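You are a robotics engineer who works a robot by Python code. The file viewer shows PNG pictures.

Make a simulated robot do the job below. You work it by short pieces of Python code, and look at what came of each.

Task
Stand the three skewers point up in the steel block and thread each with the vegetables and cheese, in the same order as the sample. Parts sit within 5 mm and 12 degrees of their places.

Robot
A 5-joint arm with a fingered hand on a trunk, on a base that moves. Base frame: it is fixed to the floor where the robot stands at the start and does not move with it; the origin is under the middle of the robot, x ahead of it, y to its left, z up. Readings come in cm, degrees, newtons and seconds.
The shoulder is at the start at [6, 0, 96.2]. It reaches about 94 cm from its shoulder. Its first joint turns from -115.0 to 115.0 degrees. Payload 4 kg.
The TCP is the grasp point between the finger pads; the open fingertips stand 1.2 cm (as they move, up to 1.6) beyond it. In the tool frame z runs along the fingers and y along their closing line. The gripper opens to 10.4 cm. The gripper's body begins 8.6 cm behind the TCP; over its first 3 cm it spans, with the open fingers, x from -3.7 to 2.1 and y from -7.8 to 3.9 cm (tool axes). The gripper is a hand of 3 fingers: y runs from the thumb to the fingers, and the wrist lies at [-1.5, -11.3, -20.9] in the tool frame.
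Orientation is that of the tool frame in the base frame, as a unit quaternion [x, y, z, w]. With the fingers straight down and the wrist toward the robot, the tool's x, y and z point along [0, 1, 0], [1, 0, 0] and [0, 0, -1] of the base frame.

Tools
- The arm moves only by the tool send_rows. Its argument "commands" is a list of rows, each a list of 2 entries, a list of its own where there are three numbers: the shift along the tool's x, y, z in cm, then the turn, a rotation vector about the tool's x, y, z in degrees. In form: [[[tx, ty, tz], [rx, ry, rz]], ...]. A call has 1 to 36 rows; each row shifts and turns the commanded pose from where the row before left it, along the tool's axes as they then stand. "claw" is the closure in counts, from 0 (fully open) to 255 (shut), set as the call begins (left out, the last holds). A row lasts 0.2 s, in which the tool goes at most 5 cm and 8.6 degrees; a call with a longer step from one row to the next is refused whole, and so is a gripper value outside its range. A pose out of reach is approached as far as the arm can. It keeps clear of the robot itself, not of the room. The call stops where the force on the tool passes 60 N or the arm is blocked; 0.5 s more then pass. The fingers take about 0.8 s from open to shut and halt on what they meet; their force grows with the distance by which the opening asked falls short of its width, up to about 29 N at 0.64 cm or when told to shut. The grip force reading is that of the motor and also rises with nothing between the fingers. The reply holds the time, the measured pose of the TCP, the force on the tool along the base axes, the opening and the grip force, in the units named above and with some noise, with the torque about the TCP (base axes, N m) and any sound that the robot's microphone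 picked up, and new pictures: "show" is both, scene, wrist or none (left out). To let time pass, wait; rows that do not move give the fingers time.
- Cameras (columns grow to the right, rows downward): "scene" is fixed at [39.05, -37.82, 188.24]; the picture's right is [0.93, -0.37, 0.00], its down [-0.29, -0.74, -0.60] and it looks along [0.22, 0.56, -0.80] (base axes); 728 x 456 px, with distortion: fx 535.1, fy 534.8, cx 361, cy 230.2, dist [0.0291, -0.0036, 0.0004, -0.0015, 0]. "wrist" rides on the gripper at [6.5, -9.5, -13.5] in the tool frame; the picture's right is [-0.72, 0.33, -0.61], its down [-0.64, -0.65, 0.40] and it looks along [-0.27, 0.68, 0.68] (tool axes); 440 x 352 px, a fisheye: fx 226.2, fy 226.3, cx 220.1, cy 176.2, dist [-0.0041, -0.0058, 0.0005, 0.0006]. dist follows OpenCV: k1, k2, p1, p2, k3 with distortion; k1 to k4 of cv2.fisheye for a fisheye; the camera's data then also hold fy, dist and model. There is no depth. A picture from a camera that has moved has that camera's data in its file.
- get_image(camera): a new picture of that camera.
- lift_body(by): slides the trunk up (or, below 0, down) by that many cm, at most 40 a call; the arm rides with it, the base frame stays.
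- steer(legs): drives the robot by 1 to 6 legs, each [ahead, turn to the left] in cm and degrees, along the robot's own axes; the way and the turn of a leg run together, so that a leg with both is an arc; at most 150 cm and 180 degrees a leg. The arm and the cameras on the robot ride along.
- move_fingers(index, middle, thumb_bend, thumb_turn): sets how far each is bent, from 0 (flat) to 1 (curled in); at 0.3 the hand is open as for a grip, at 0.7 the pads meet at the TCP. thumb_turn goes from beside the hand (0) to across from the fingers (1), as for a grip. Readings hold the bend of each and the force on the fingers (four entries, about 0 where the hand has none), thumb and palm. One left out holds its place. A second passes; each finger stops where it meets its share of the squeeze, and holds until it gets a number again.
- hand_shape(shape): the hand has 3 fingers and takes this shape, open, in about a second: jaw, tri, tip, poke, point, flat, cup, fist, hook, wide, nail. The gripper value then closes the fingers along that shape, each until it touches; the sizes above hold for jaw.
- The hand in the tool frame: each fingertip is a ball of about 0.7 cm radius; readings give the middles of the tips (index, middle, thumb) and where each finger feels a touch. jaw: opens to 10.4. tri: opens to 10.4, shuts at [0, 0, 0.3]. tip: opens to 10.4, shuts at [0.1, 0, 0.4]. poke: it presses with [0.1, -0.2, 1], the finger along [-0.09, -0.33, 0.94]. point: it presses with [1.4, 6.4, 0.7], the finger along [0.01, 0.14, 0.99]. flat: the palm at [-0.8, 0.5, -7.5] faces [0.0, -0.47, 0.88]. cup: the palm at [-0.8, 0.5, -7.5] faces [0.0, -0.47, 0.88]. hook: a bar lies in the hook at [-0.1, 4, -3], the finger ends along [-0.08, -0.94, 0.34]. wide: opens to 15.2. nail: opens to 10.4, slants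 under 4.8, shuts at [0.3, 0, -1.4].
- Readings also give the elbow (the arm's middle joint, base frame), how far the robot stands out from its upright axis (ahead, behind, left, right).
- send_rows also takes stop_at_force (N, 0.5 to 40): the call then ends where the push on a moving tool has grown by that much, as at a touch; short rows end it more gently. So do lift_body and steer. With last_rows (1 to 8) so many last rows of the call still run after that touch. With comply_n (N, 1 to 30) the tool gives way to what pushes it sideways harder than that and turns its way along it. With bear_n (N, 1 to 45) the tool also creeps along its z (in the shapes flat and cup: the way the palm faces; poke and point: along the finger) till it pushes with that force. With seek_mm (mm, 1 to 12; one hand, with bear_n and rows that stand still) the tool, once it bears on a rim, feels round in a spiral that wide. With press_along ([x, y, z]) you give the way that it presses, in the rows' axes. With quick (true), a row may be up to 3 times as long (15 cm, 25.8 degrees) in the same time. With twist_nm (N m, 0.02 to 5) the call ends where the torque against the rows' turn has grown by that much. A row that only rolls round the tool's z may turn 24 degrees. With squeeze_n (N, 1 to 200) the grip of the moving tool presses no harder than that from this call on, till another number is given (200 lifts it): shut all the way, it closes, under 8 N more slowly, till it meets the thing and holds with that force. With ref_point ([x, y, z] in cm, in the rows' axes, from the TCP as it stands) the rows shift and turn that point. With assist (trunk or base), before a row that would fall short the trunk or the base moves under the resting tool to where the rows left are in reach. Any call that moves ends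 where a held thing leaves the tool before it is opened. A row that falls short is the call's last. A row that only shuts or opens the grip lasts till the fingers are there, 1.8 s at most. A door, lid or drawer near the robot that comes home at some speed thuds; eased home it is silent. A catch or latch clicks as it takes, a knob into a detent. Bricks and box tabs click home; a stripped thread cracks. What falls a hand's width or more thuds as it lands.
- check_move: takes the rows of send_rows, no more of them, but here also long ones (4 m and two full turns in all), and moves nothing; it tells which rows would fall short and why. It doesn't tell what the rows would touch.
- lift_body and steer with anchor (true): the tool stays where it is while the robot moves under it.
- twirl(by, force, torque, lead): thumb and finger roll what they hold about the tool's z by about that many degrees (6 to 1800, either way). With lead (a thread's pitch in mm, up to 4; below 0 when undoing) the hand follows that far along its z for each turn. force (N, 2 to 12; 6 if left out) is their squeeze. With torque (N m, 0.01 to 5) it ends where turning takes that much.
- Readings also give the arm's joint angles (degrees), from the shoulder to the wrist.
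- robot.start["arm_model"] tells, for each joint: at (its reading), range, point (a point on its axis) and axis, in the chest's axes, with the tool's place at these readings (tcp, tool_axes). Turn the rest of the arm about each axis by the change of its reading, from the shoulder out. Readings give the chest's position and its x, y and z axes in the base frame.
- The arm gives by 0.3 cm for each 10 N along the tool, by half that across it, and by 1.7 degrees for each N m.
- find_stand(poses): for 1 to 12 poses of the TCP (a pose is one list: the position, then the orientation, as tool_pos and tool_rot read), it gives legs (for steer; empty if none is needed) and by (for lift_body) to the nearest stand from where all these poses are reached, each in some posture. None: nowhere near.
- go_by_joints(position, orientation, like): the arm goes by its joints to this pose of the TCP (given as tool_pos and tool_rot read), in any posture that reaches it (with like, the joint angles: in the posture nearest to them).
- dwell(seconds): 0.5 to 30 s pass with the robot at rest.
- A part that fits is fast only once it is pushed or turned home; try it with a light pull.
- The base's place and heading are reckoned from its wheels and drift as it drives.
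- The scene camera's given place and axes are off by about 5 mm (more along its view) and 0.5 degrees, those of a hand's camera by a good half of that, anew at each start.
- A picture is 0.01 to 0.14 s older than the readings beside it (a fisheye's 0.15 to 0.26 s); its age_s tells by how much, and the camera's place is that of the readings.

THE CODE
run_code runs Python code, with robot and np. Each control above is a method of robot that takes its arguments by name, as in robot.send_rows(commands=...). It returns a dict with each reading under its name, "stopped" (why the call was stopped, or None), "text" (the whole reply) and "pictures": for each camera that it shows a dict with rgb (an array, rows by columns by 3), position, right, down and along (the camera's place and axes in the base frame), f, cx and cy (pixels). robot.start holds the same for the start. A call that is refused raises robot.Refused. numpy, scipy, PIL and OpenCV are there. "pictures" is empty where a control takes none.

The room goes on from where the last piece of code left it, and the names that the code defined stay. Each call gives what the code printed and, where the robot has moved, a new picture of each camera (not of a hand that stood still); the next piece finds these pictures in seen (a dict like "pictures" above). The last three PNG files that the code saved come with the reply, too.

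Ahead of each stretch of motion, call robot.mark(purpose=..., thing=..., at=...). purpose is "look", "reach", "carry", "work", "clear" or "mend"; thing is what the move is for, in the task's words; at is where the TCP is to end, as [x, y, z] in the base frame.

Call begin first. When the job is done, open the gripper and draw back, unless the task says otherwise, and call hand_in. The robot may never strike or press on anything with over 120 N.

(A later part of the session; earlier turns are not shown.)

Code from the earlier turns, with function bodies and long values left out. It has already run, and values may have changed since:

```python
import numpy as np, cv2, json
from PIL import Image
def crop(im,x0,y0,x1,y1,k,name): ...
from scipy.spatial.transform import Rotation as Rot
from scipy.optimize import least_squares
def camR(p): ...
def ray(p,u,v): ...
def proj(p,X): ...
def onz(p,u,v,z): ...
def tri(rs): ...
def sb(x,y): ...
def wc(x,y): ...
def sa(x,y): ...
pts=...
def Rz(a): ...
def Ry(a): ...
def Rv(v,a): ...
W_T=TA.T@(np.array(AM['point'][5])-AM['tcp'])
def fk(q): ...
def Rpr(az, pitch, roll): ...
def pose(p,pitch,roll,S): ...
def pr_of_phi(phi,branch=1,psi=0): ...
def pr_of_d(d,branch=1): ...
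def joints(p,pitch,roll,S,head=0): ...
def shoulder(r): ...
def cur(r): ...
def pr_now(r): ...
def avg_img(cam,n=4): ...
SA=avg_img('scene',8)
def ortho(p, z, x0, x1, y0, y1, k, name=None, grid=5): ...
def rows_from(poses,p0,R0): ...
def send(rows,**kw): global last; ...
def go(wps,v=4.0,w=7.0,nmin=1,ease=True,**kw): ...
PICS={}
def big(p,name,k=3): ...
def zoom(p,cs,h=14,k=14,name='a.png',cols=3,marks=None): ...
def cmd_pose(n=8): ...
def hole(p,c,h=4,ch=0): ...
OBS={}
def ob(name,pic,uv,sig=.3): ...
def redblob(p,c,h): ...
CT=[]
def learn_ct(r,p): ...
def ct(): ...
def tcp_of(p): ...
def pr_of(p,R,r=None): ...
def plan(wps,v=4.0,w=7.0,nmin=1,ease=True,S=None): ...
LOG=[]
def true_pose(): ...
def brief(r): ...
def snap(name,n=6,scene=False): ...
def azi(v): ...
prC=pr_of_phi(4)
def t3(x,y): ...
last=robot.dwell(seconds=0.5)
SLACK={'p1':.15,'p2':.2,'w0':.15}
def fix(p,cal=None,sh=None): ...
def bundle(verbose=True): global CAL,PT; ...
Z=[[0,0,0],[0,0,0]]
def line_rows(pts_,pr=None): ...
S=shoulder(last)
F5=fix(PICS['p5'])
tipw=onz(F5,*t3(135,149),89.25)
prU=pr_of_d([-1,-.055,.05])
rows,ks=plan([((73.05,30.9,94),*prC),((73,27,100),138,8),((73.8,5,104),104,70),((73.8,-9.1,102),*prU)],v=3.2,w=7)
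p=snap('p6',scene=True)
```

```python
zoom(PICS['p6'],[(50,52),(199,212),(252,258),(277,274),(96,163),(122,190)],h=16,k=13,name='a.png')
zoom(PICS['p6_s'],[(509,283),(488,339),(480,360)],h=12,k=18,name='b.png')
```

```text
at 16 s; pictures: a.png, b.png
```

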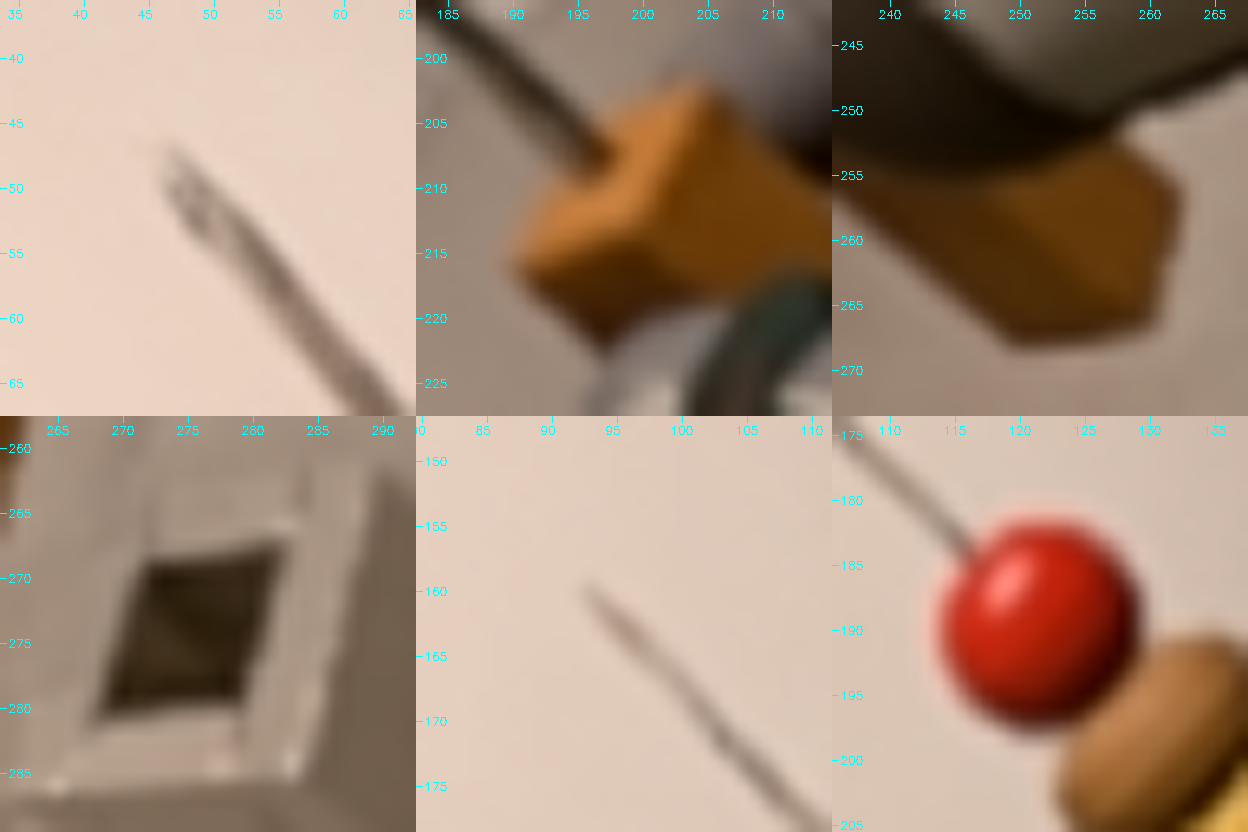

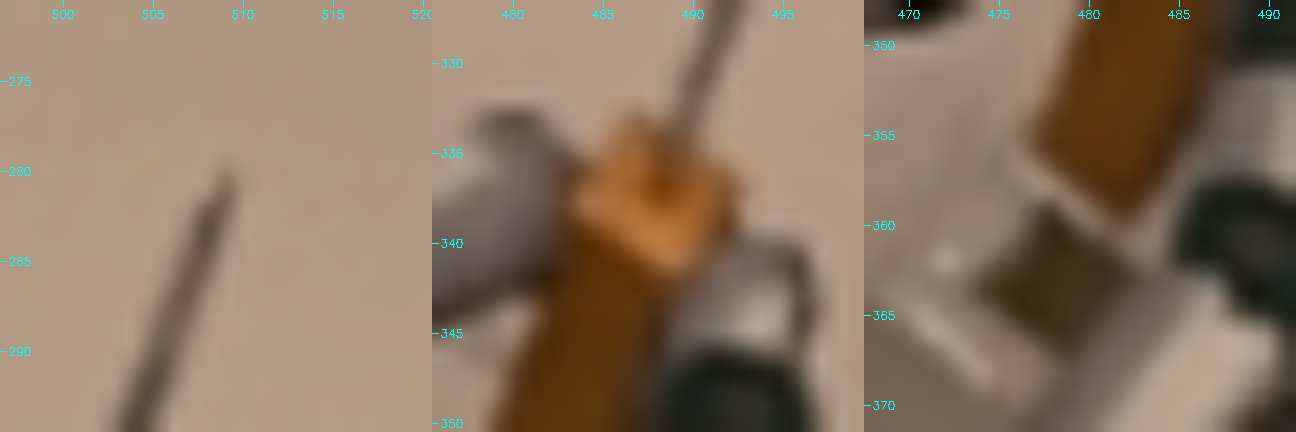

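```python
ob('s3','p6',(275.2,274.0),.25);ob('stom','p6',(121.5,189.8),.3);ob('stip','p6',(92.3,159.2),.8)
ob('ctip','p6',(46,47),.7);ob('ctip','p6_s',(509.4,279.7),.5);ob('ctop','p6',(196.9,208.5),.4);ob('ctop','p6_s',(487.9,337.2),.3)
for n,q in dict(oni2=(305,89),tom1=(526,164),cor1=(461,260),zuc2=(645,467),tom2=(610,815)).items():
    ob(n,'p4',hole(PICS['p4'],t3(*q),4.5 if q[1]<600 else 6),.3 if n[:3] in ('che','zuc','cor') else .6)
OBS['tom2'].pop('p4')
bundle()
def fit_skewer(obs,P0,R0,free=False,W=.6,Lh=8.,Lw=19.):
    def res(x):
        R=Rot.from_rotvec(x[3:6]).as_matrix()@R0;w,lh,lw=x[6:9];o=[(x[6:9]-[W,Lh,Lw])/(np.array([.05,.5,.5]) if free else .003),x[3:6]/.2]
        for k,(a,b,c),uv,sg in obs:
            o.append((proj(fix(PICS[k]),P0+x[:3]+R@[{0:0,-1:-lh,1:lw}[a],b*w,c*w])-uv)/sg)
        return np.concatenate(o)
    r=least_squares(res,np.r_[np.zeros(6),W,Lh,Lw]);x=r.x;sd=np.sqrt(np.diag(np.linalg.inv(r.jac.T@r.jac)))
    print('dims',x[6:],'res',r.fun[6:].round(1),'sd',sd[:3],np.degrees(sd[3:6]))
    return P0+x[:3],Rot.from_rotvec(x[3:6]).as_matrix()@R0,x[6:]
p0,R0=tcp_of(PICS['p6'])
obs=[('p6',(0,-1,-1),(199.8,213.7),.6),('p6',(0,1,-1),(204.5,201.3),.5),('p6',(0,-1,1),(189.3,215.8),.5),('p6',(-1,-1,-1),(260.6,266.8),.4),('p6',(-1,1,-1),(262.7,256.2),.4),('p6',(-1,-1,1),(249.5,268.5),.4),('p6',(1,0,0),(46,47),.6),
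('p6_s',(0,-1,-1),(482.8,337.8),.5),('p6_s',(0,1,-1),(489,342),.5),('p6_s',(0,1,1),(493,336.8),.5),('p6_s',(0,-1,1),(486.8,332.7),.5),('p6_s',(-1,-1,-1),(476.5,355.7),.5),('p6_s',(-1,1,-1),(482,360.2),.5),('p6_s',(1,0,0),(509.4,279.7),.5)]
Pk,Rk,dims=fit_skewer(obs,p0+R0@[1.3,0,.6],R0,free=True)
print('top',Pk,'foot',Pk-Rk[:,0]*dims[1],'axis',Rk[:,0]*100,'yaw',azi(Rk[:,2]),'in tool',R0.T@(Pk-p0),R0.T@Rk*100)
F6=fix(PICS['p6']);c=np.array([onz(F6,*q,PT['s3'][2]) for q in [(271.5,268.6),(282.5,267),(279,279.7),(267.8,280.8)]]);print(c,c.mean(0),[(np.linalg.norm(c[i]-c[i-1]).round(2),azi(c[i]-c[i-1]).round(1)) for i in range(4)],azi(PT['s1']-PT['s3']))
```

```text
cal [ 0.02  0.27 -0.38  0.02 -0.01 -0.05 -0.14  0.39 -0.01 -0.41  0.16 -0.05] sd [0.06 0.07 0.2  0.14 0.11 0.1  0.34 0.33 0.3  0.15 0.16 0.16] rms 0.447402632957818 {'p1': array([-0.05, -0.23, -0.04]), 'p2': array([ 0.02,  0.01, -0.18]), 'w0': array([ 0.2 , -0.12,  0.04])}
zuc1 [66.66 60.73 90.67] [0.19 0.17 0.16] {'S': [-0.1, 0.1], 'p3b': [0.1, -0.1]}
che1 [69.41 56.27 91.37] [0.2  0.19 0.18] {'S': [0.0, 0.1], 'p2': [0.1, -0.0], 'p3b': [-0.0, -0.1]}
mus2 [60.9 52.5 91.1] [0.19 0.54 0.48] {'S': [-0.0, 0.1], 'p3b': [0.0, -0.0]}
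oni2 [68.83 49.91 91.18] [0.24 0.36 0.32] {'S': [-0.2, -0.3], 'p2': [-0.1, -0.1], 'p3b': [0.2, 0.3], 'p4': [-0.1, -0.0]}
tom1 [75.99 46.67 91.67] [0.23 0.14 0.18] {'S': [0.0, -0.0], 'p2': [0.0, 0.2], 'p3b': [0.3, -0.0], 'p4': [-0.3, -0.0]}
cor1 [72.16 42.75 91.09] [0.2  0.08 0.15] {'S': [0.1, 0.0], 'p2': [-0.0, -0.1], 'p3b': [0.3, 0.1], 'p4': [-0.3, -0.1]}
zuc2 [75.89 35.7  90.67] [0.2  0.06 0.16] {'S': [0.0, -0.2], 'p2': [0.0, 0.1], 'p3b': [0.5, 0.2], 'p4': [-0.5, -0.1]}
zuc3 [78.38 29.86 90.67] [0.21 0.07 0.16] {'S': [0.0, 0.1], 'p2': [0.1, -0.1], 'p1': [-0.1, 0.0]}
che2 [83.73 31.68 91.37] [0.24 0.09 0.18] {'S': [0.1, -0.1], 'p2': [-0.0, 0.1], 'p1': [-0.1, 0.1]}
tom2 [68.72 28.52 91.67] [0.19 0.06 0.18] {'S': [-0.1, -0.2], 'p2': [-0.0, 0.2], 'p3b': [0.1, -0.0]}
cor2 [65.44 23.39 91.09] [0.18 0.05 0.15] {'S': [0.0, -0.0], 'p2': [-0.0, -0.0], 'p3b': [0.0, 0.0]}
cor3 [54.83 23.66 91.09] [0.16 0.07 0.15] {'S': [0.1, 0.1], 'p2': [-0.1, -0.0]}
oni3 [56.33 17.8  91.04] [0.17 0.09 0.22] {'S': [-0.0, -0.0], 'p2': [0.0, -0.0]}
s1 [65.52  8.98 92.74] [0.18 0.08 0.14] {'p1': [-0.1, 0.0], 'p2': [0.2, -0.1], 'S': [-0.2, 0.0]}
s2 [69.88 -0.   92.74] [0.2  0.09 0.14] {'p1': [0.3, -0.0], 'p2': [-0.1, 0.0], 'S': [-0.0, -0.1]}
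s3 [74.21 -9.01 92.75] [0.22 0.1  0.14] {'p1': [0.3, -0.3], 'p2': [-0.0, 0.1], 'S': [-0.1, 0.1], 'w0': [0.2, -0.1], 'p6': [0.0, 0.1]}
stom [ 97.62  -5.65 108.68] [0.27 0.11 0.11] {'S': [0.0, -0.0], 'w0': [0.0, -0.1], 'p1': [-0.3, 0.2], 'p6': [-0.0, -0.0]}
stip [ 97.51  -5.69 116.16] [0.31 0.14 0.15] {'S': [0.0, -0.2], 'p1': [-0.2, 0.3], 'p6': [-0.1, -0.1]}
hc1 [71.45 31.71 90.25] [0.3  0.08 0.4 ] {'p2': [-0.6, 1.0], 'p3b': [0.3, -0.3]}
hc2 [72.68 32.36 90.06] [0.26 0.07 0.29] {'p2': [-0.1, 0.1], 'p3b': [0.0, -0.0]}
hc3 [75.12 24.97 90.54] [0.29 0.11 0.31] {'p2': [0.4, -0.7], 'p3b': [-0.4, 0.4]}
hc0 [71.54 31.68 89.06] [0.26 0.08 0.34] {'p2': [0.1, -0.1], 'p3b': [-0.1, 0.1]}
ctip [ 73.62  -8.45 122.11] [0.21 0.11 0.15] {'p6': [-0.4, 0.1], 'p6_s': [0.2, 0.3]}
ctop [ 74.07  -8.62 103.42] [0.22 0.1  0.11] {'p6': [0.1, -0.0], 'p6_s': [-0.0, -0.1]}
p1 (0.61, 2.03, 0.4) [-0.73 -0.05]
p1 (-1.05, 2.15, 0.37) [ 0.07 -0.5 ]
dims [ 0.6   7.83 18.76] res [-1.3 -2.1  1.1  0.2  0.7  1.4 -1.6  0.4  0.6 -0.4  0.6  0.2 -0.7 -0.   0.5 -0.4  0.2 -0.5 -0.2 -0.2  0.1 -0.2 -0.3  1.1 -0.   0.   0.2  0.8] sd [0.04 0.02 0.03] [0.1 0.2 1.4]
top [ 74.11  -8.61 103.36] foot [74.31 -8.67 95.53] axis [-2.63  0.84 99.96] yaw 28.478445685985267 in tool [ 1.32 -0.13  0.38] [[99.65 -3.76  7.44]
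 [ 4.04 99.85 -3.62]
 [-7.3   3.91 99.66]]
[[75.17 -9.37 92.75]
 [73.92 -9.98 92.75]
 [73.28 -8.65 92.75]
 [74.53 -8.05 92.75]] [74.23 -9.01 92.75] [(np.float64(1.47), np.float64(-63.8)), (np.float64(1.39), np.float64(-154.2)), (np.float64(1.47), np.float64(115.8)), (np.float64(1.38), np.float64(25.8))] 115.79508995447944
at 16 s; pictures: none, as the robot has not moved
```

```python
top_t=R0.T@(Pk-p0);Rk_t=R0.T@Rk;foot_t=top_t-Rk_t[:,0]*dims[1];SKD=dims
prU=pr_of_d(-Rk_t[:,0]);print(prU)
def tcp_for(pt_t,target,pr):
    p=np.array(target,float)
    for i in range(5): R=pose(p,*pr,shoulder(last))[1];p=np.array(target)-R@pt_t
    return p,R
pT,RT=tcp_for(foot_t,(74.22,-9.01,93.15),prU);print(pT,azi(RT@Rk_t[:,2]))
rows,ks=plan([(pT,*prU)],v=1.0,w=2,nmin=4);send(rows+[Z])
p=snap('p7',scene=True)
def skew_lines(p,P,R,d):
    w,lh,lw=d;L=[]
    for x in (0,-lh): L.append(proj(p,[P+R@[x,a*w,b*w] for a,b in [(-1,-1),(1,-1),(1,1),(-1,1),(-1,-1)]]))
    return L
def sq(p,c,w=.72,yaw=25.8): return proj(p,[np.array(c)+Rz(yaw)@[a*w,b*w,0] for a,b in [(-1,-1),(1,-1),(1,1),(-1,1),(-1,-1)]])
p0,R0=tcp_of(p);print('foot',p0+R0@foot_t,'axis',R0@Rk_t[:,0]*100)
a=zoom(p,[(255,262)],h=22,k=14,name=None,cols=1);b=zoom(p,[(255,262)],h=22,k=14,name=None,cols=1,marks=skew_lines(fix(p),p0+R0@top_t,R0@Rk_t,SKD)+[sq(fix(p),PT['s3'])])
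Image.fromarray(np.hstack([a,b])).save('a.png')
zoom(PICS['p7_s'],[(479,360)],h=16,k=18,name='b.png',cols=1)
```

```text
(np.float64(91.94210502674245), np.float64(85.6280383420679))
[73.88 -9.38 99.69] 28.34278498488353
t 16.9 stop None pos [73.87 -9.24 99.67] pr [92.   85.77] F [-0.4, 0.6, -0.1] gap 0.64 grip 19.6 ff [12.0, 7.6, 0.1, 0.0, 19.5, 0.0] chest [-0.02, -0.01, 96.16]
    ['touch: [[0.58, 0.64, 0.38], [-0.96, 0.47, 0.45], [0.02, -0.68, 0.34]]']
foot [74.21 -8.85 93.13] axis [  0.05  -0.25 100.  ]
at 17 s; pictures: scene, wrist, a.png, b.png
```

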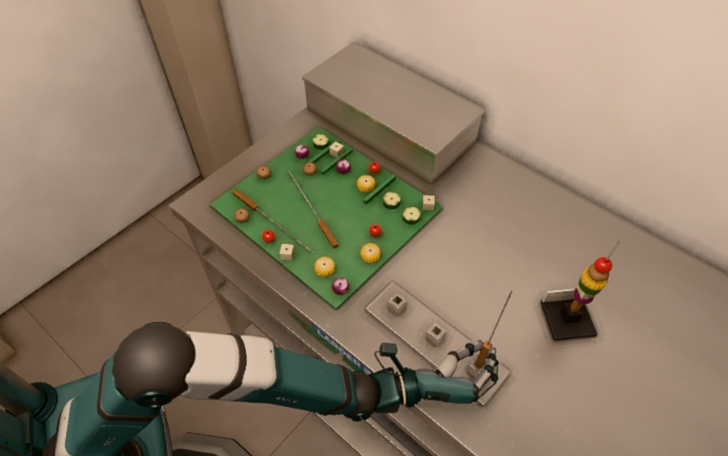

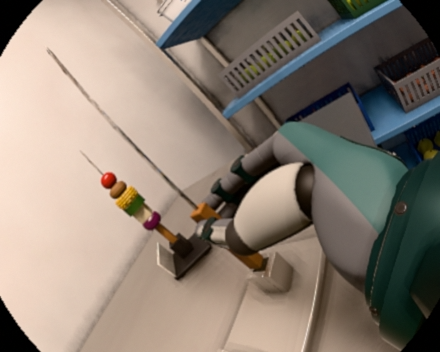

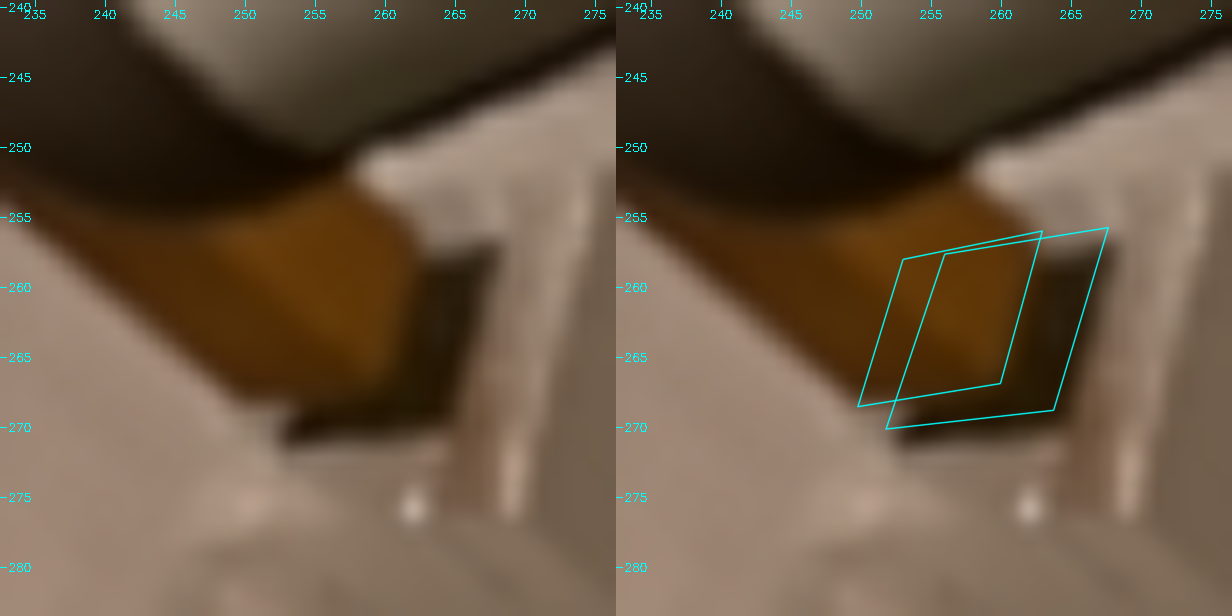

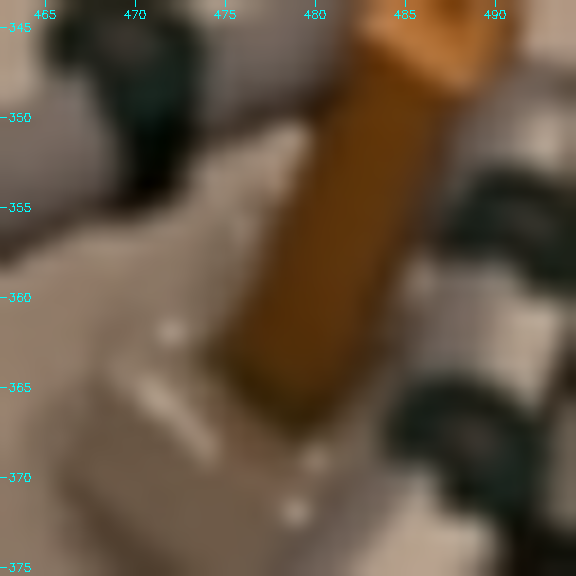

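```python
F7=fix(PICS['p7'])
c=np.array([onz(F7,*q,92.75) for q in [(268.6,256.8),(264.6,270),(252.5,271.5)]]);print(c,(c[0]+c[2])/2)
print('sample tomato',redblob(PICS['p7'],(108,180),12),proj(F7,PT['stom']),'p6',redblob(PICS['p6'],(122,190),12),proj(fix(PICS['p6']),PT['stom']))
for (r,p,R),c in zip(LOG,CT[3:]):
    print(r['t'],c[0],np.degrees(Rot.from_matrix(c[1]@ct()[1].T).as_rotvec()),'cam-derived minus reading',p-r['tool_pos'],r['joint angles'])
print(cmd_pose()[0],last['tool_pos'])
```

```text
[[73.67 -9.9  92.75]
 [73.05 -8.6  92.75]
 [74.33 -7.96 92.75]] [74.   -8.93 92.75]
sample tomato [107.85 179.57] [107.85 179.14] p6 [121.11 189.21] [121.47 189.75]
6.1 [  6.58  -9.33 -13.5 ] [ 0.02 -0.05  0.07] cam-derived minus reading [ 0.04  0.15 -0.05] [-23.9, 45.4, 0.0, 54.7, 0.0, 42.7, -6.6]
6.6 [  6.57  -9.34 -13.49] [ 0.03 -0.03  0.08] cam-derived minus reading [ 0.03  0.11 -0.04] [-23.9, 45.4, 0.0, 54.7, 0.0, 42.7, -6.6]
9.5 [  6.44  -9.45 -13.46] [ 0.    0.14 -0.04] cam-derived minus reading [-0.01 -0.   -0.07] [-24.0, 46.9, 0.0, 57.8, 0.0, 38.0, -6.6]
10.6 [  6.5   -9.39 -13.51] [-0.03  0.03 -0.03] cam-derived minus reading [ 0.03  0.05 -0.01] [-24.0, 46.8, 0.0, 58.1, 0.0, 37.9, -6.6]
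15.7 [  6.44  -9.33 -13.41] [-0.03 -0.07 -0.03] cam-derived minus reading [ 0.12 -0.05 -0.04] [10.7, 26.3, 0.0, 112.1, 0.0, -48.0, 85.5]
16.9 [  6.57  -9.49 -13.54] [ 0.08 -0.15 -0.03] cam-derived minus reading [-0.07  0.05  0.06] [10.9, 28.6, 0.0, 112.0, 0.0, -48.7, 85.7]
[73.87 -9.4  99.68] [73.94, -9.29, 99.61]
at 17 s; pictures: scene, wrist
```

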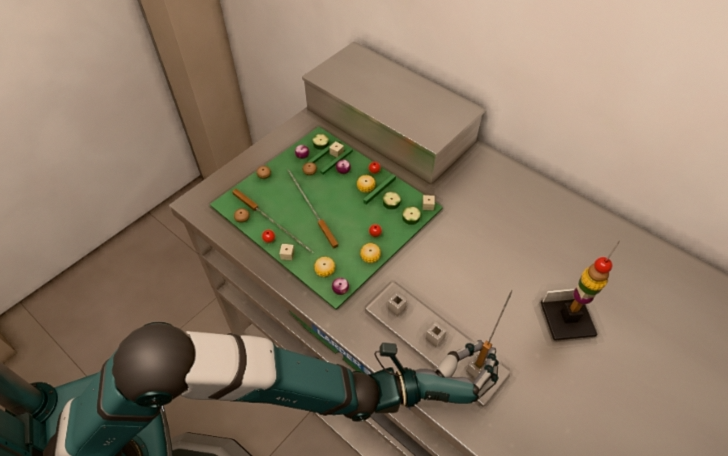

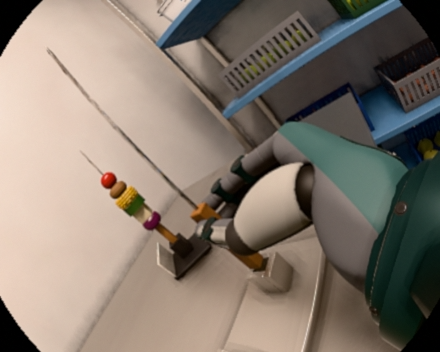

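```python
pc,Rc=cmd_pose();x,y=pc[0]-.13,pc[1]-.1
zs=[99.6,99.45,99.3,99.15,99.0,98.8,98.5,98.2,97.9,97.6,97.3,97.05,96.85,96.7,96.55,96.4,96.25,96.1,95.95,95.8]
send(line_rows([(x,y,z) for z in zs],prU),stop_at_force=3)
p=snap('p8',scene=True);p0,R0=tcp_of(p);print('foot',p0+R0@foot_t,last['torque']);big(p,'a.png')
```

```text
t 21.3 stop None pos [73.81 -9.42 95.87] pr [91.93 85.78] F [1.3, 0.4, 2.5] gap 0.64 grip 20.0 ff [11.7, 6.4, 0.1, 0.0, 18.7, 0.0] chest [-0.05, 0.0, 96.17]
    ['touch: [[0.6, 0.65, 0.43], [-0.96, 0.51, 0.43], [0.05, -0.75, 0.31]]']
foot [74.16 -9.03 89.32] [0.04, 0.0, -0.01]
at 21 s; pictures: scene, wrist, a.png
```

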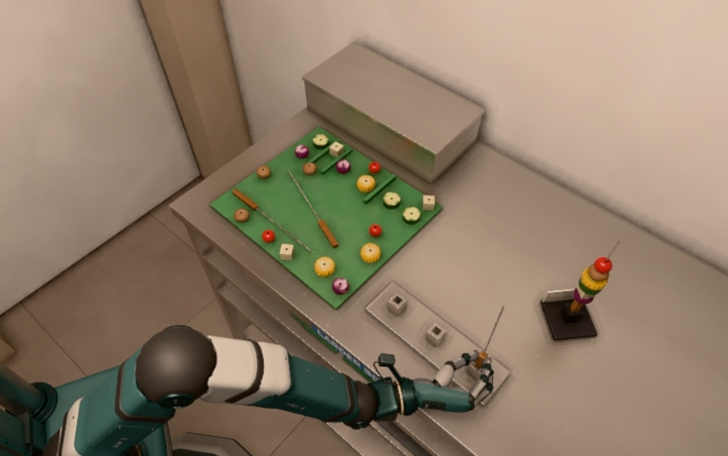

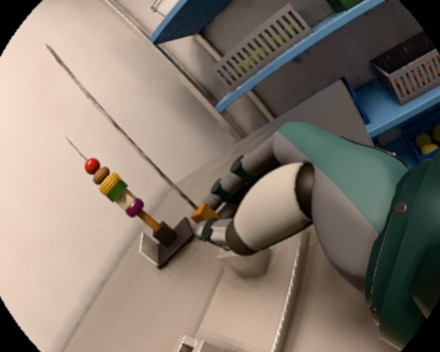

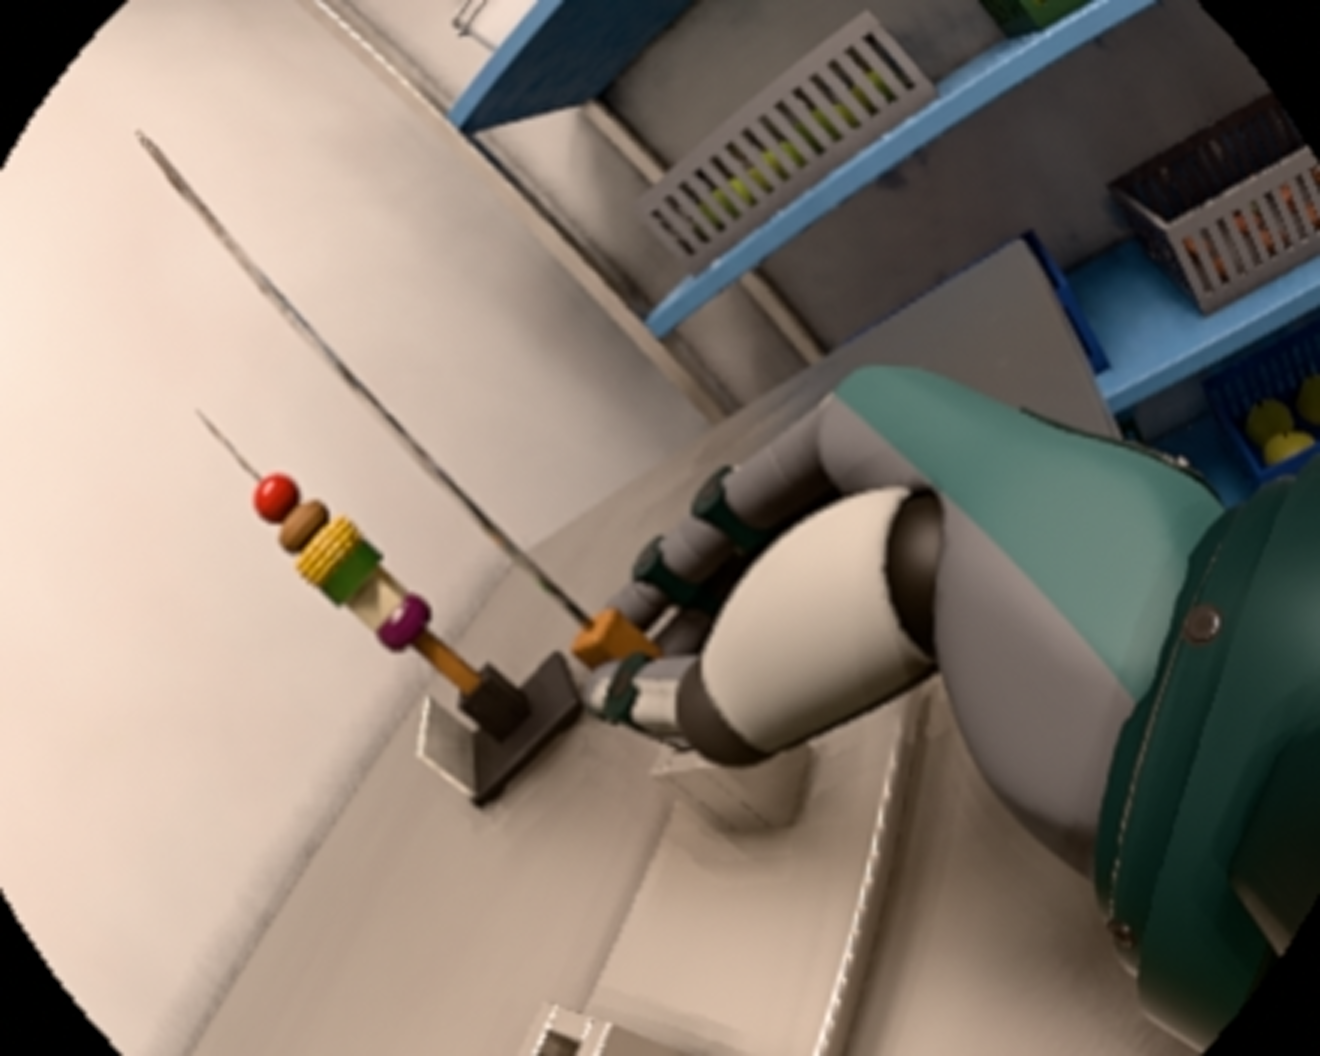

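```python
send(line_rows([(x,y,z) for z in (95.72,95.64,95.56)],prU),stop_at_force=3)
p=snap('p9',scene=True);p0,R0=tcp_of(p);print('foot',p0+R0@foot_t,last['torque'])
zoom(p,[(48,46),(199,212)],h=16,k=13,name='a.png',cols=2);zoom(PICS['p9_s'],[(503,308),(482,358)],h=12,k=18,name='b.png',cols=2)
```

```text
t 22.7 stop stopped in row 3: the force on the tool changed by as much as was asked; the commanded pose now lies on the row's line, as far along as the tool got pos [73.84 -9.36 95.8 ] pr [91.62 85.88] F [0.4, 1.1, 1.6] gap 0.64 grip 20.6 ff [11.7, 6.5, 0.0, 0.0, 18.3, 0.0] chest [-0.04, 0.0, 96.16]
    ['touch: [[0.63, 0.63, 0.34], [-1.03, 0.5, 0.45], [-0.05, -0.85, 0.26]]', "stopped in row 3: the force on the tool changed by as much as was asked; the commanded pose now lies on the row's line, as far along as the tool got"]
foot [74.23 -8.97 89.26] [0.04, -0.05, -0.01]
at 23 s; pictures: scene, wrist, a.png, b.png
```

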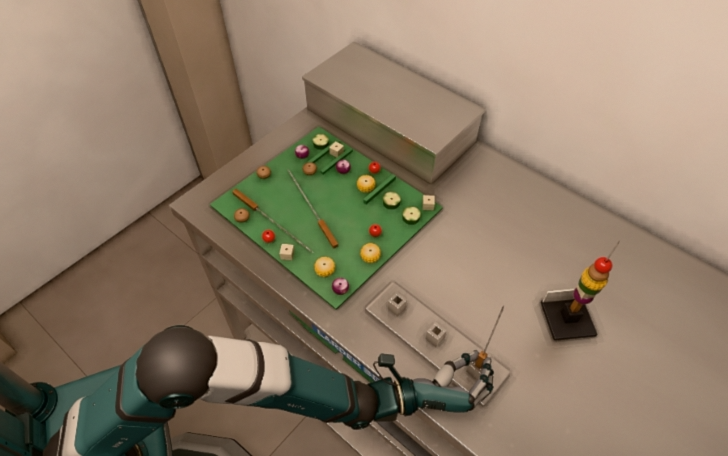

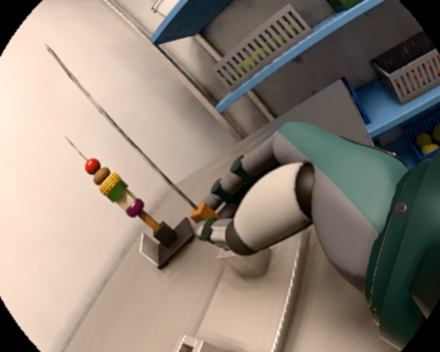

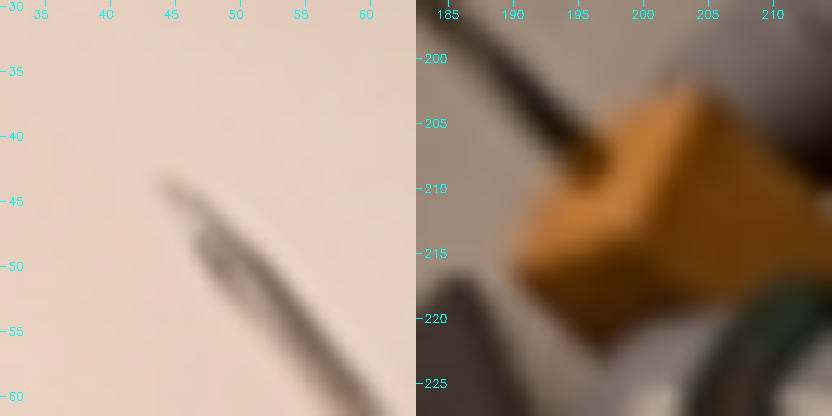

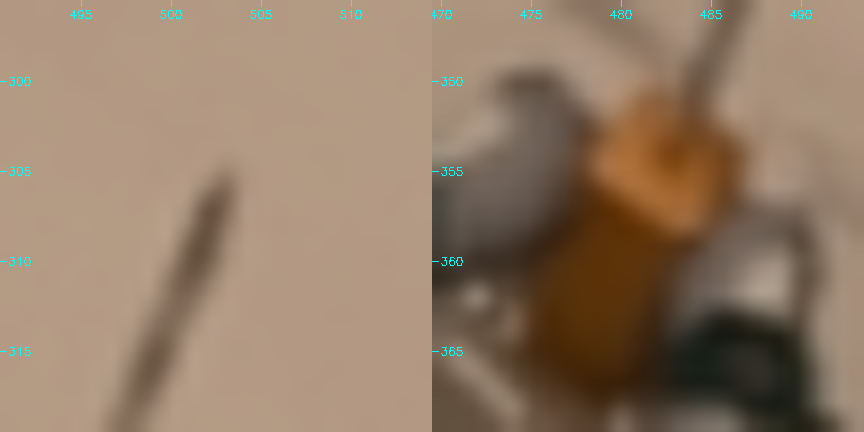

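```python
FS=fix(SA)
SK={}
for n,q in dict(A=[(172,378),(282,460),(570,690)],B=[(678,650),(602,530),(438,268)],C=[(1048,586),(915,506),(603,319)]).items():
    P=[onz(FS,*sa(*q[0]),90.2),onz(FS,*sa(*q[1]),90.2),onz(FS,*sa(*q[2]),89.15)];SK[n]=P;print(n,P,np.linalg.norm(P[0]-P[1]),np.linalg.norm(P[2]-P[1]),azi(P[2]-P[0]))
HT=dict(zuc=90.67,che=91.37,cor=91.09,tom=91.67,oni=91.05,mus=91.1)
POS={}
for n in pts:
    POS[n]=PT[n] if n in PT and n not in('mus2','oni2') else onz(FS,*(OBS[n]['S'][0] if n in OBS else sa(*pts[n])),HT[n[:3]])
    print(n,POS[n])
F1=fix(PICS['p1']);e=[onz(F1,*t3(*q),88.75) for q in [(60,930),(400,953),(700,918),(978,833)]]
nn=np.array([np.cos(np.radians(25.8)),np.sin(np.radians(25.8)),0]);tt=np.array([-nn[1],nn[0],0])
print('edge',[(round(x@nn,1),round(x@tt,1)) for x in e],[(round(x@nn,1),round(x@tt,1)) for x in [onz(FS,*q,88.75) for q in [(170,206),(420,398),(432,182),(308,110)]]])
print('box top corner',tri([ray(FS,160+1103/4,30+497/4),ray(fix(PICS['p2']),*t3(565,152)),ray(fix(PICS['p3b']),*t3(876,316))]))
robot.mark(purpose='clear',thing='first skewer',at=[67.5,-12,99])
send([Z],claw=165)
p=snap('p10',scene=True);big(p,'a.png');print(last['fingertips'])
```

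```text
A [array([41.8 , 52.14, 90.2 ]), array([45.39, 45.26, 90.2 ]), array([53.99, 28.57, 89.15])] 7.763372126231714 18.801346555636275 -62.64703916865978
B [array([59.01, 28.16, 90.2 ]), array([58.04, 35.83, 90.2 ]), array([55.99, 55.45, 89.15])] 7.729336315814361 19.762596637178945 96.30999237934066
C [array([75.9 , 25.37, 90.2 ]), array([72.07, 31.85, 90.2 ]), array([62.6 , 49.16, 89.15])] 7.536424331258719 19.757044646720523 119.20739774357457
zuc1 [66.66 60.73 90.67]
oni1 [61.   59.05 91.05]
che1 [69.41 56.27 91.37]
mus1 [49.92 55.49 91.1 ]
mus2 [60.92 52.53 91.1 ]
oni2 [68.9  49.93 91.05]
tom1 [75.99 46.67 91.67]
cor1 [72.16 42.75 91.09]
zuc2 [75.89 35.7  90.67]
zuc3 [78.38 29.86 90.67]
che2 [83.73 31.68 91.37]
tom2 [68.72 28.52 91.67]
cor2 [65.44 23.39 91.09]
cor3 [54.83 23.66 91.09]
oni3 [56.33 17.8  91.04]
che3 [48.35 30.27 91.37]
tom3 [45.7  35.75 91.67]
mus3 [41.56 44.15 91.1 ]
edge [(np.float64(49.8), np.float64(-16.3)), (np.float64(50.2), np.float64(-30.5)), (np.float64(50.6), np.float64(-46.8)), (np.float64(51.9), np.float64(-80.4))] [(np.float64(47.5), np.float64(37.1)), (np.float64(51.7), np.float64(-35.8)), (np.float64(96.0), np.float64(-3.9)), (np.float64(93.7), np.float64(37.9))]
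box top corner (array([87.9 , 38.11, 98.74]), [0.08, 0.14, 0.12])
t 23.9 stop None pos [73.83 -9.38 95.77] pr [91.66 85.84] F [0.1, 1.3, -0.6] gap 3.51 grip 0.1 ff [0.0, 0.0, 0.0, 0.0, 0.0, 0.0] chest [-0.04, -0.01, 96.16]
    ['mean force: [0.05, 0.23, 0.84]']
[[0.6, 2.59, 0.39], [-1.15, 2.49, 0.39], [-0.01, -2.68, 0.37]]
at 24 s; pictures: scene, wrist, a.png
```

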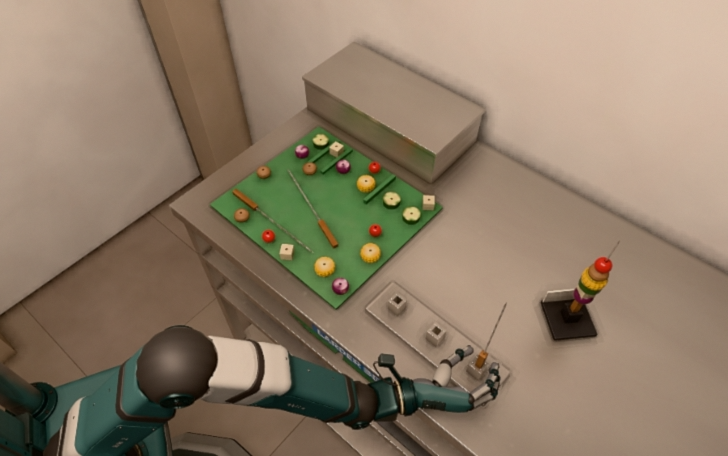

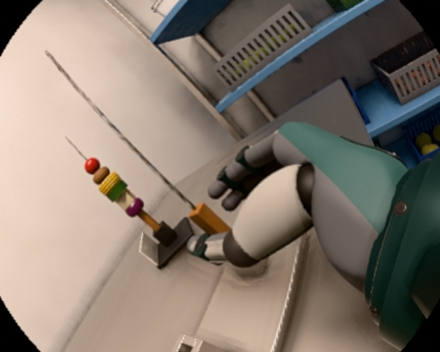

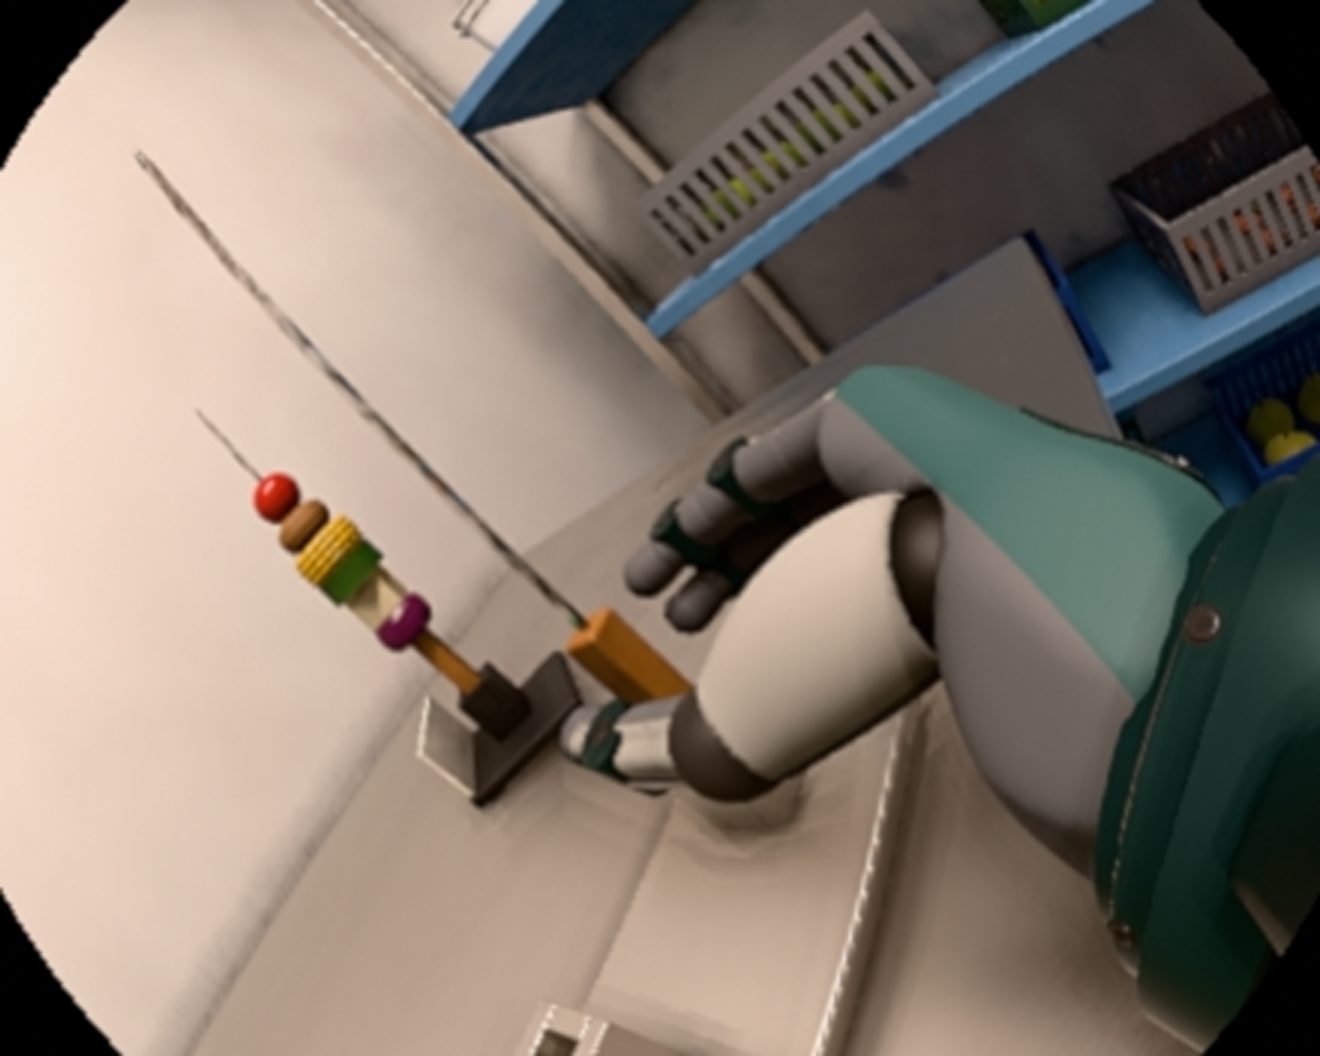

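```python
rows,ks=plan([((70.3,-11.1,96.6),92,85.8),((65,-10,99.5),97,80),((60,8,102),120,42),((58.2,33,101),143,0)],v=4,w=7.5)
print(len(rows),robot.check_move(commands=rows)['text'])
send(rows[:4])
robot.mark(purpose='reach',thing='second skewer',at=[58.2,34.4,90.3])
send(rows[4:]+[Z],claw=190)
p=snap('p11',scene=True);big(p,'a.png')
```

```text
20 every row is in reach
fingertips at the last pose, as now bent (base frame): [[60.2, 34.9, 100.5], [61.0, 33.4, 100.5], [55.9, 31.6, 100.6]]
t 25.2 stop None pos [ 63.48  -8.   100.14] pr [100.98  74.42] F [0.1, -0.2, -0.4] gap 3.53 grip 0.0 ff [0.0, 0.1, 0.0, 0.0, 0.1, 0.2] chest [-0.04, 0.0, 96.16]
t 28.9 stop None pos [ 58.2   33.01 101.03] pr [143.06   0.08] F [-0.6, 0.2, -0.3] gap 2.5 grip 0.1 ff [0.0, 0.0, 0.0, 0.0, 0.0, 0.0] chest [-0.04, 0.01, 96.16]
at 29 s; pictures: scene, wrist, a.png
```

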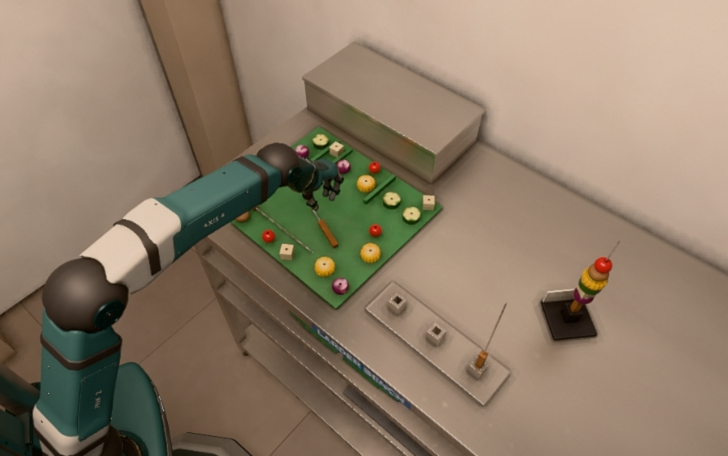

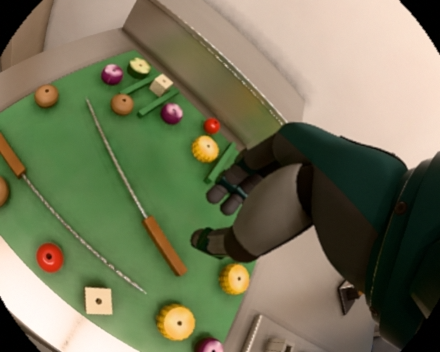

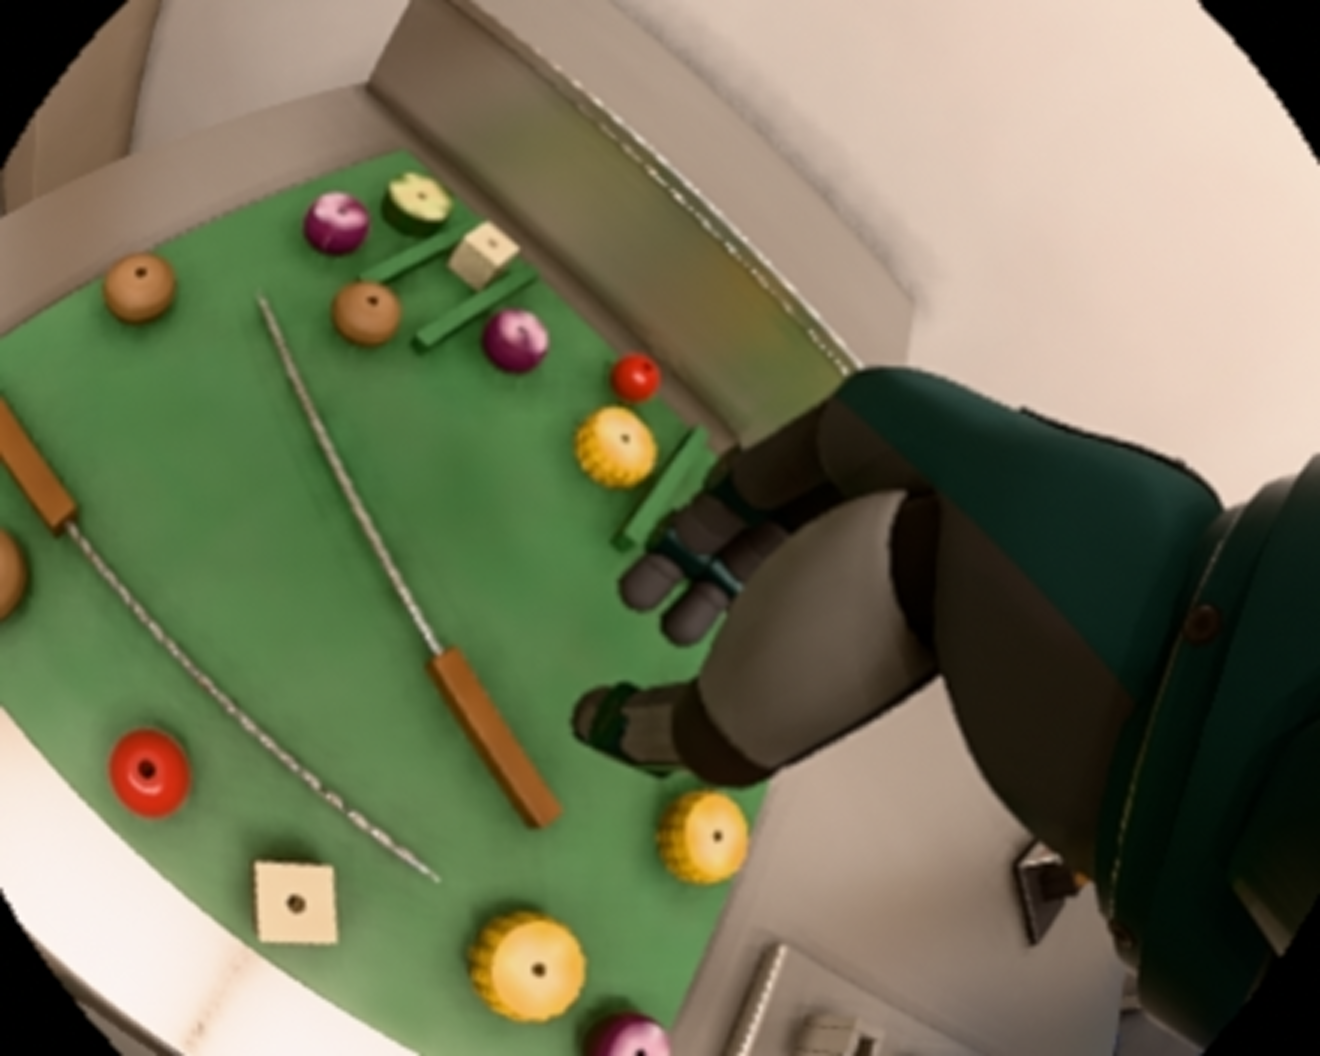

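```python
for n,q in dict(zuc1=(421,196),che1=(492,243),mus1=(141,272),mus2=(373,301),tom1=(646,367),cor1=(625,439),cor2=(717,836),cor3=(539,970),che3=(296,903),tom3=(148,770)).items():
    ob(n,'p11',hole(PICS['p11'],t3(*q),3.2 if q[1]<600 else 5),.3 if n[:3] in ('che','zuc','cor') else .6)
SLACK.update({'p11':.06,'p3b':.06,'p4':.06,'p6':.06})
OBS['ctip'].clear()
bundle(False)
for n in pts:
    if n in PT: print(n,PT[n])
print([PT[k] for k in ('s1','s2','s3')])
F=fix(PICS['p11'])
print('B',[onz(F,*t3(*q),90.2) for q in [(433,661),(456,648),(540,827),(562,815)]],onz(F,*t3(260,293),89.15))
print('A',[onz(F,*t3(*q),90.2) for q in [(57,533),(76,510)]],onz(F,*t3(439,880),89.15))
last=robot.lift_body(by=12,anchor=True);brief(last)
last=robot.steer(legs=[[0,116.6],[19.95,-28.6]],anchor=True);brief(last);print(last['robot x, y, heading'],last['joint angles'],last['stands out'])
```

```text
cal [ 0.05  0.24 -0.27  0.    0.03  0.1  -0.19  0.38 -0.06 -0.39  0.25  0.06] sd [0.06 0.07 0.19 0.12 0.1  0.1  0.35 0.33 0.29 0.15 0.16 0.14] rms 0.3806298330491986 {'p1': array([-0.08, -0.19, -0.04]), 'p2': array([ 0.03,  0.02, -0.16]), 'w0': array([ 0.1 , -0.06,  0.03]), 'p11': array([-0.03, -0.02, -0.01]), 'p3b': array([ 0.05, -0.02,  0.04]), 'p4': array([0.01, 0.03, 0.  ]), 'p6': array([-0.02,  0.04, -0.01])}
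zuc1 [66.91 60.87 90.63]
che1 [69.63 56.27 91.4 ]
mus1 [50.17 55.96 90.71]
mus2 [61.11 52.61 91.06]
oni2 [69.07 50.04 91.1 ]
tom1 [76.2  46.73 91.64]
cor1 [72.35 42.79 91.08]
zuc2 [76.08 35.73 90.64]
zuc3 [78.56 29.87 90.64]
che2 [83.87 31.64 91.4 ]
tom2 [68.88 28.52 91.64]
cor2 [65.58 23.41 91.09]
cor3 [54.98 23.71 91.09]
oni3 [56.45 17.85 91.02]
che3 [48.49 30.28 91.44]
tom3 [45.85 35.91 91.56]
[array([65.63,  9.  , 92.69]), array([69.97,  0.  , 92.69]), array([74.28, -9.02, 92.69])]
B [array([57.66, 35.9 , 90.2 ]), array([58.83, 36.04, 90.2 ]), array([58.55, 28.18, 90.2 ]), array([59.69, 28.11, 90.2 ])] [56.31 55.22 89.15]
A [array([45.05, 44.87, 90.2 ]), array([45.98, 45.55, 90.2 ])] [54.07 28.23 89.15]
t 31.2 stop None pos [ 58.18  33.22 100.97] pr [142.91   0.22] F [-0.1, 0.1, 1.0] gap 2.5 grip 0.0 ff [0.0, 0.1, 0.1, 0.0, 0.1, 0.1] chest [-0.04, 0.05, 107.86]
t 33.7 stop None pos [ 58.06  32.93 101.01] pr [142.9   -0.71] F [0.7, 0.5, -0.6] gap 2.5 grip 0.0 ff [0.0, 0.0, 0.0, 0.0, 0.0, 0.1] chest [-0.05, 0.05, 107.86]
    ['cut short: leg 1']
[-0.11, -0.04, 9.7] [-20.1, 24.8, 0.0, 96.5, 0.0, 21.6, -0.7] [69.1, 28.6, 32.6, 32.6]
at 34 s; pictures: scene, wrist
```

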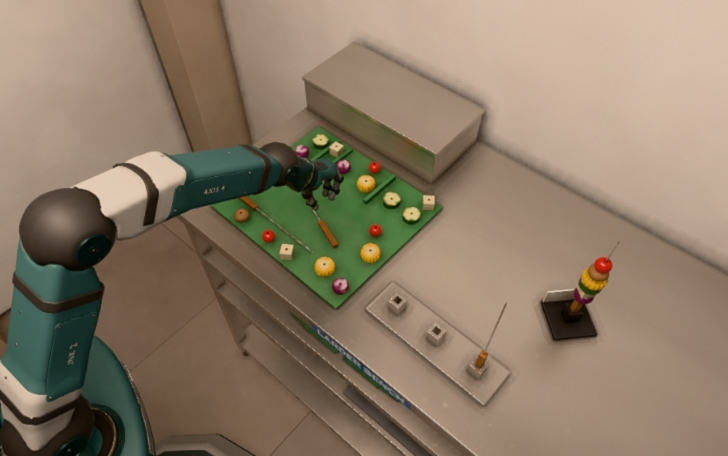

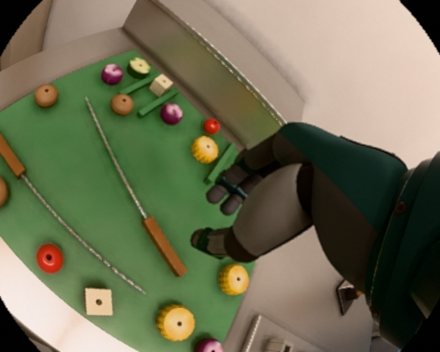

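```python
go([((53,31.5,98),180,0)],w=7.5)
h=last['robot x, y, heading'][2]
last=robot.steer(legs=[[0,116.6-h],[19.95,-28.6]],anchor=True);brief(last);print(last['robot x, y, heading'],last['joint angles'],last['stands out'],shoulder(last))
```

```text
t 35.4 stop None pos [52.98 31.56 98.01] pr [180.08   0.19] F [0.4, 0.2, 0.5] gap 2.5 grip 0.1 ff [0.1, 0.0, 0.0, 0.1, 0.1, 0.1] chest [-0.05, 0.04, 107.86]
t 55.2 stop None pos [53.77 30.79 97.97] pr [179.95 -25.16] F [0.4, 0.4, -0.2] gap 2.5 grip 0.2 ff [0.0, 0.0, 0.1, 0.1, 0.2, 0.1] chest [-3.68, 19.84, 107.95]
[-3.74, 19.64, 87.0] [81.6, 44.5, 0.0, 64.6, 0.0, 70.9, -25.0] [28.6, 28.6, 32.6, 65.2] [ -3.34  25.83 107.95]
at 55 s; pictures: scene, wrist
```

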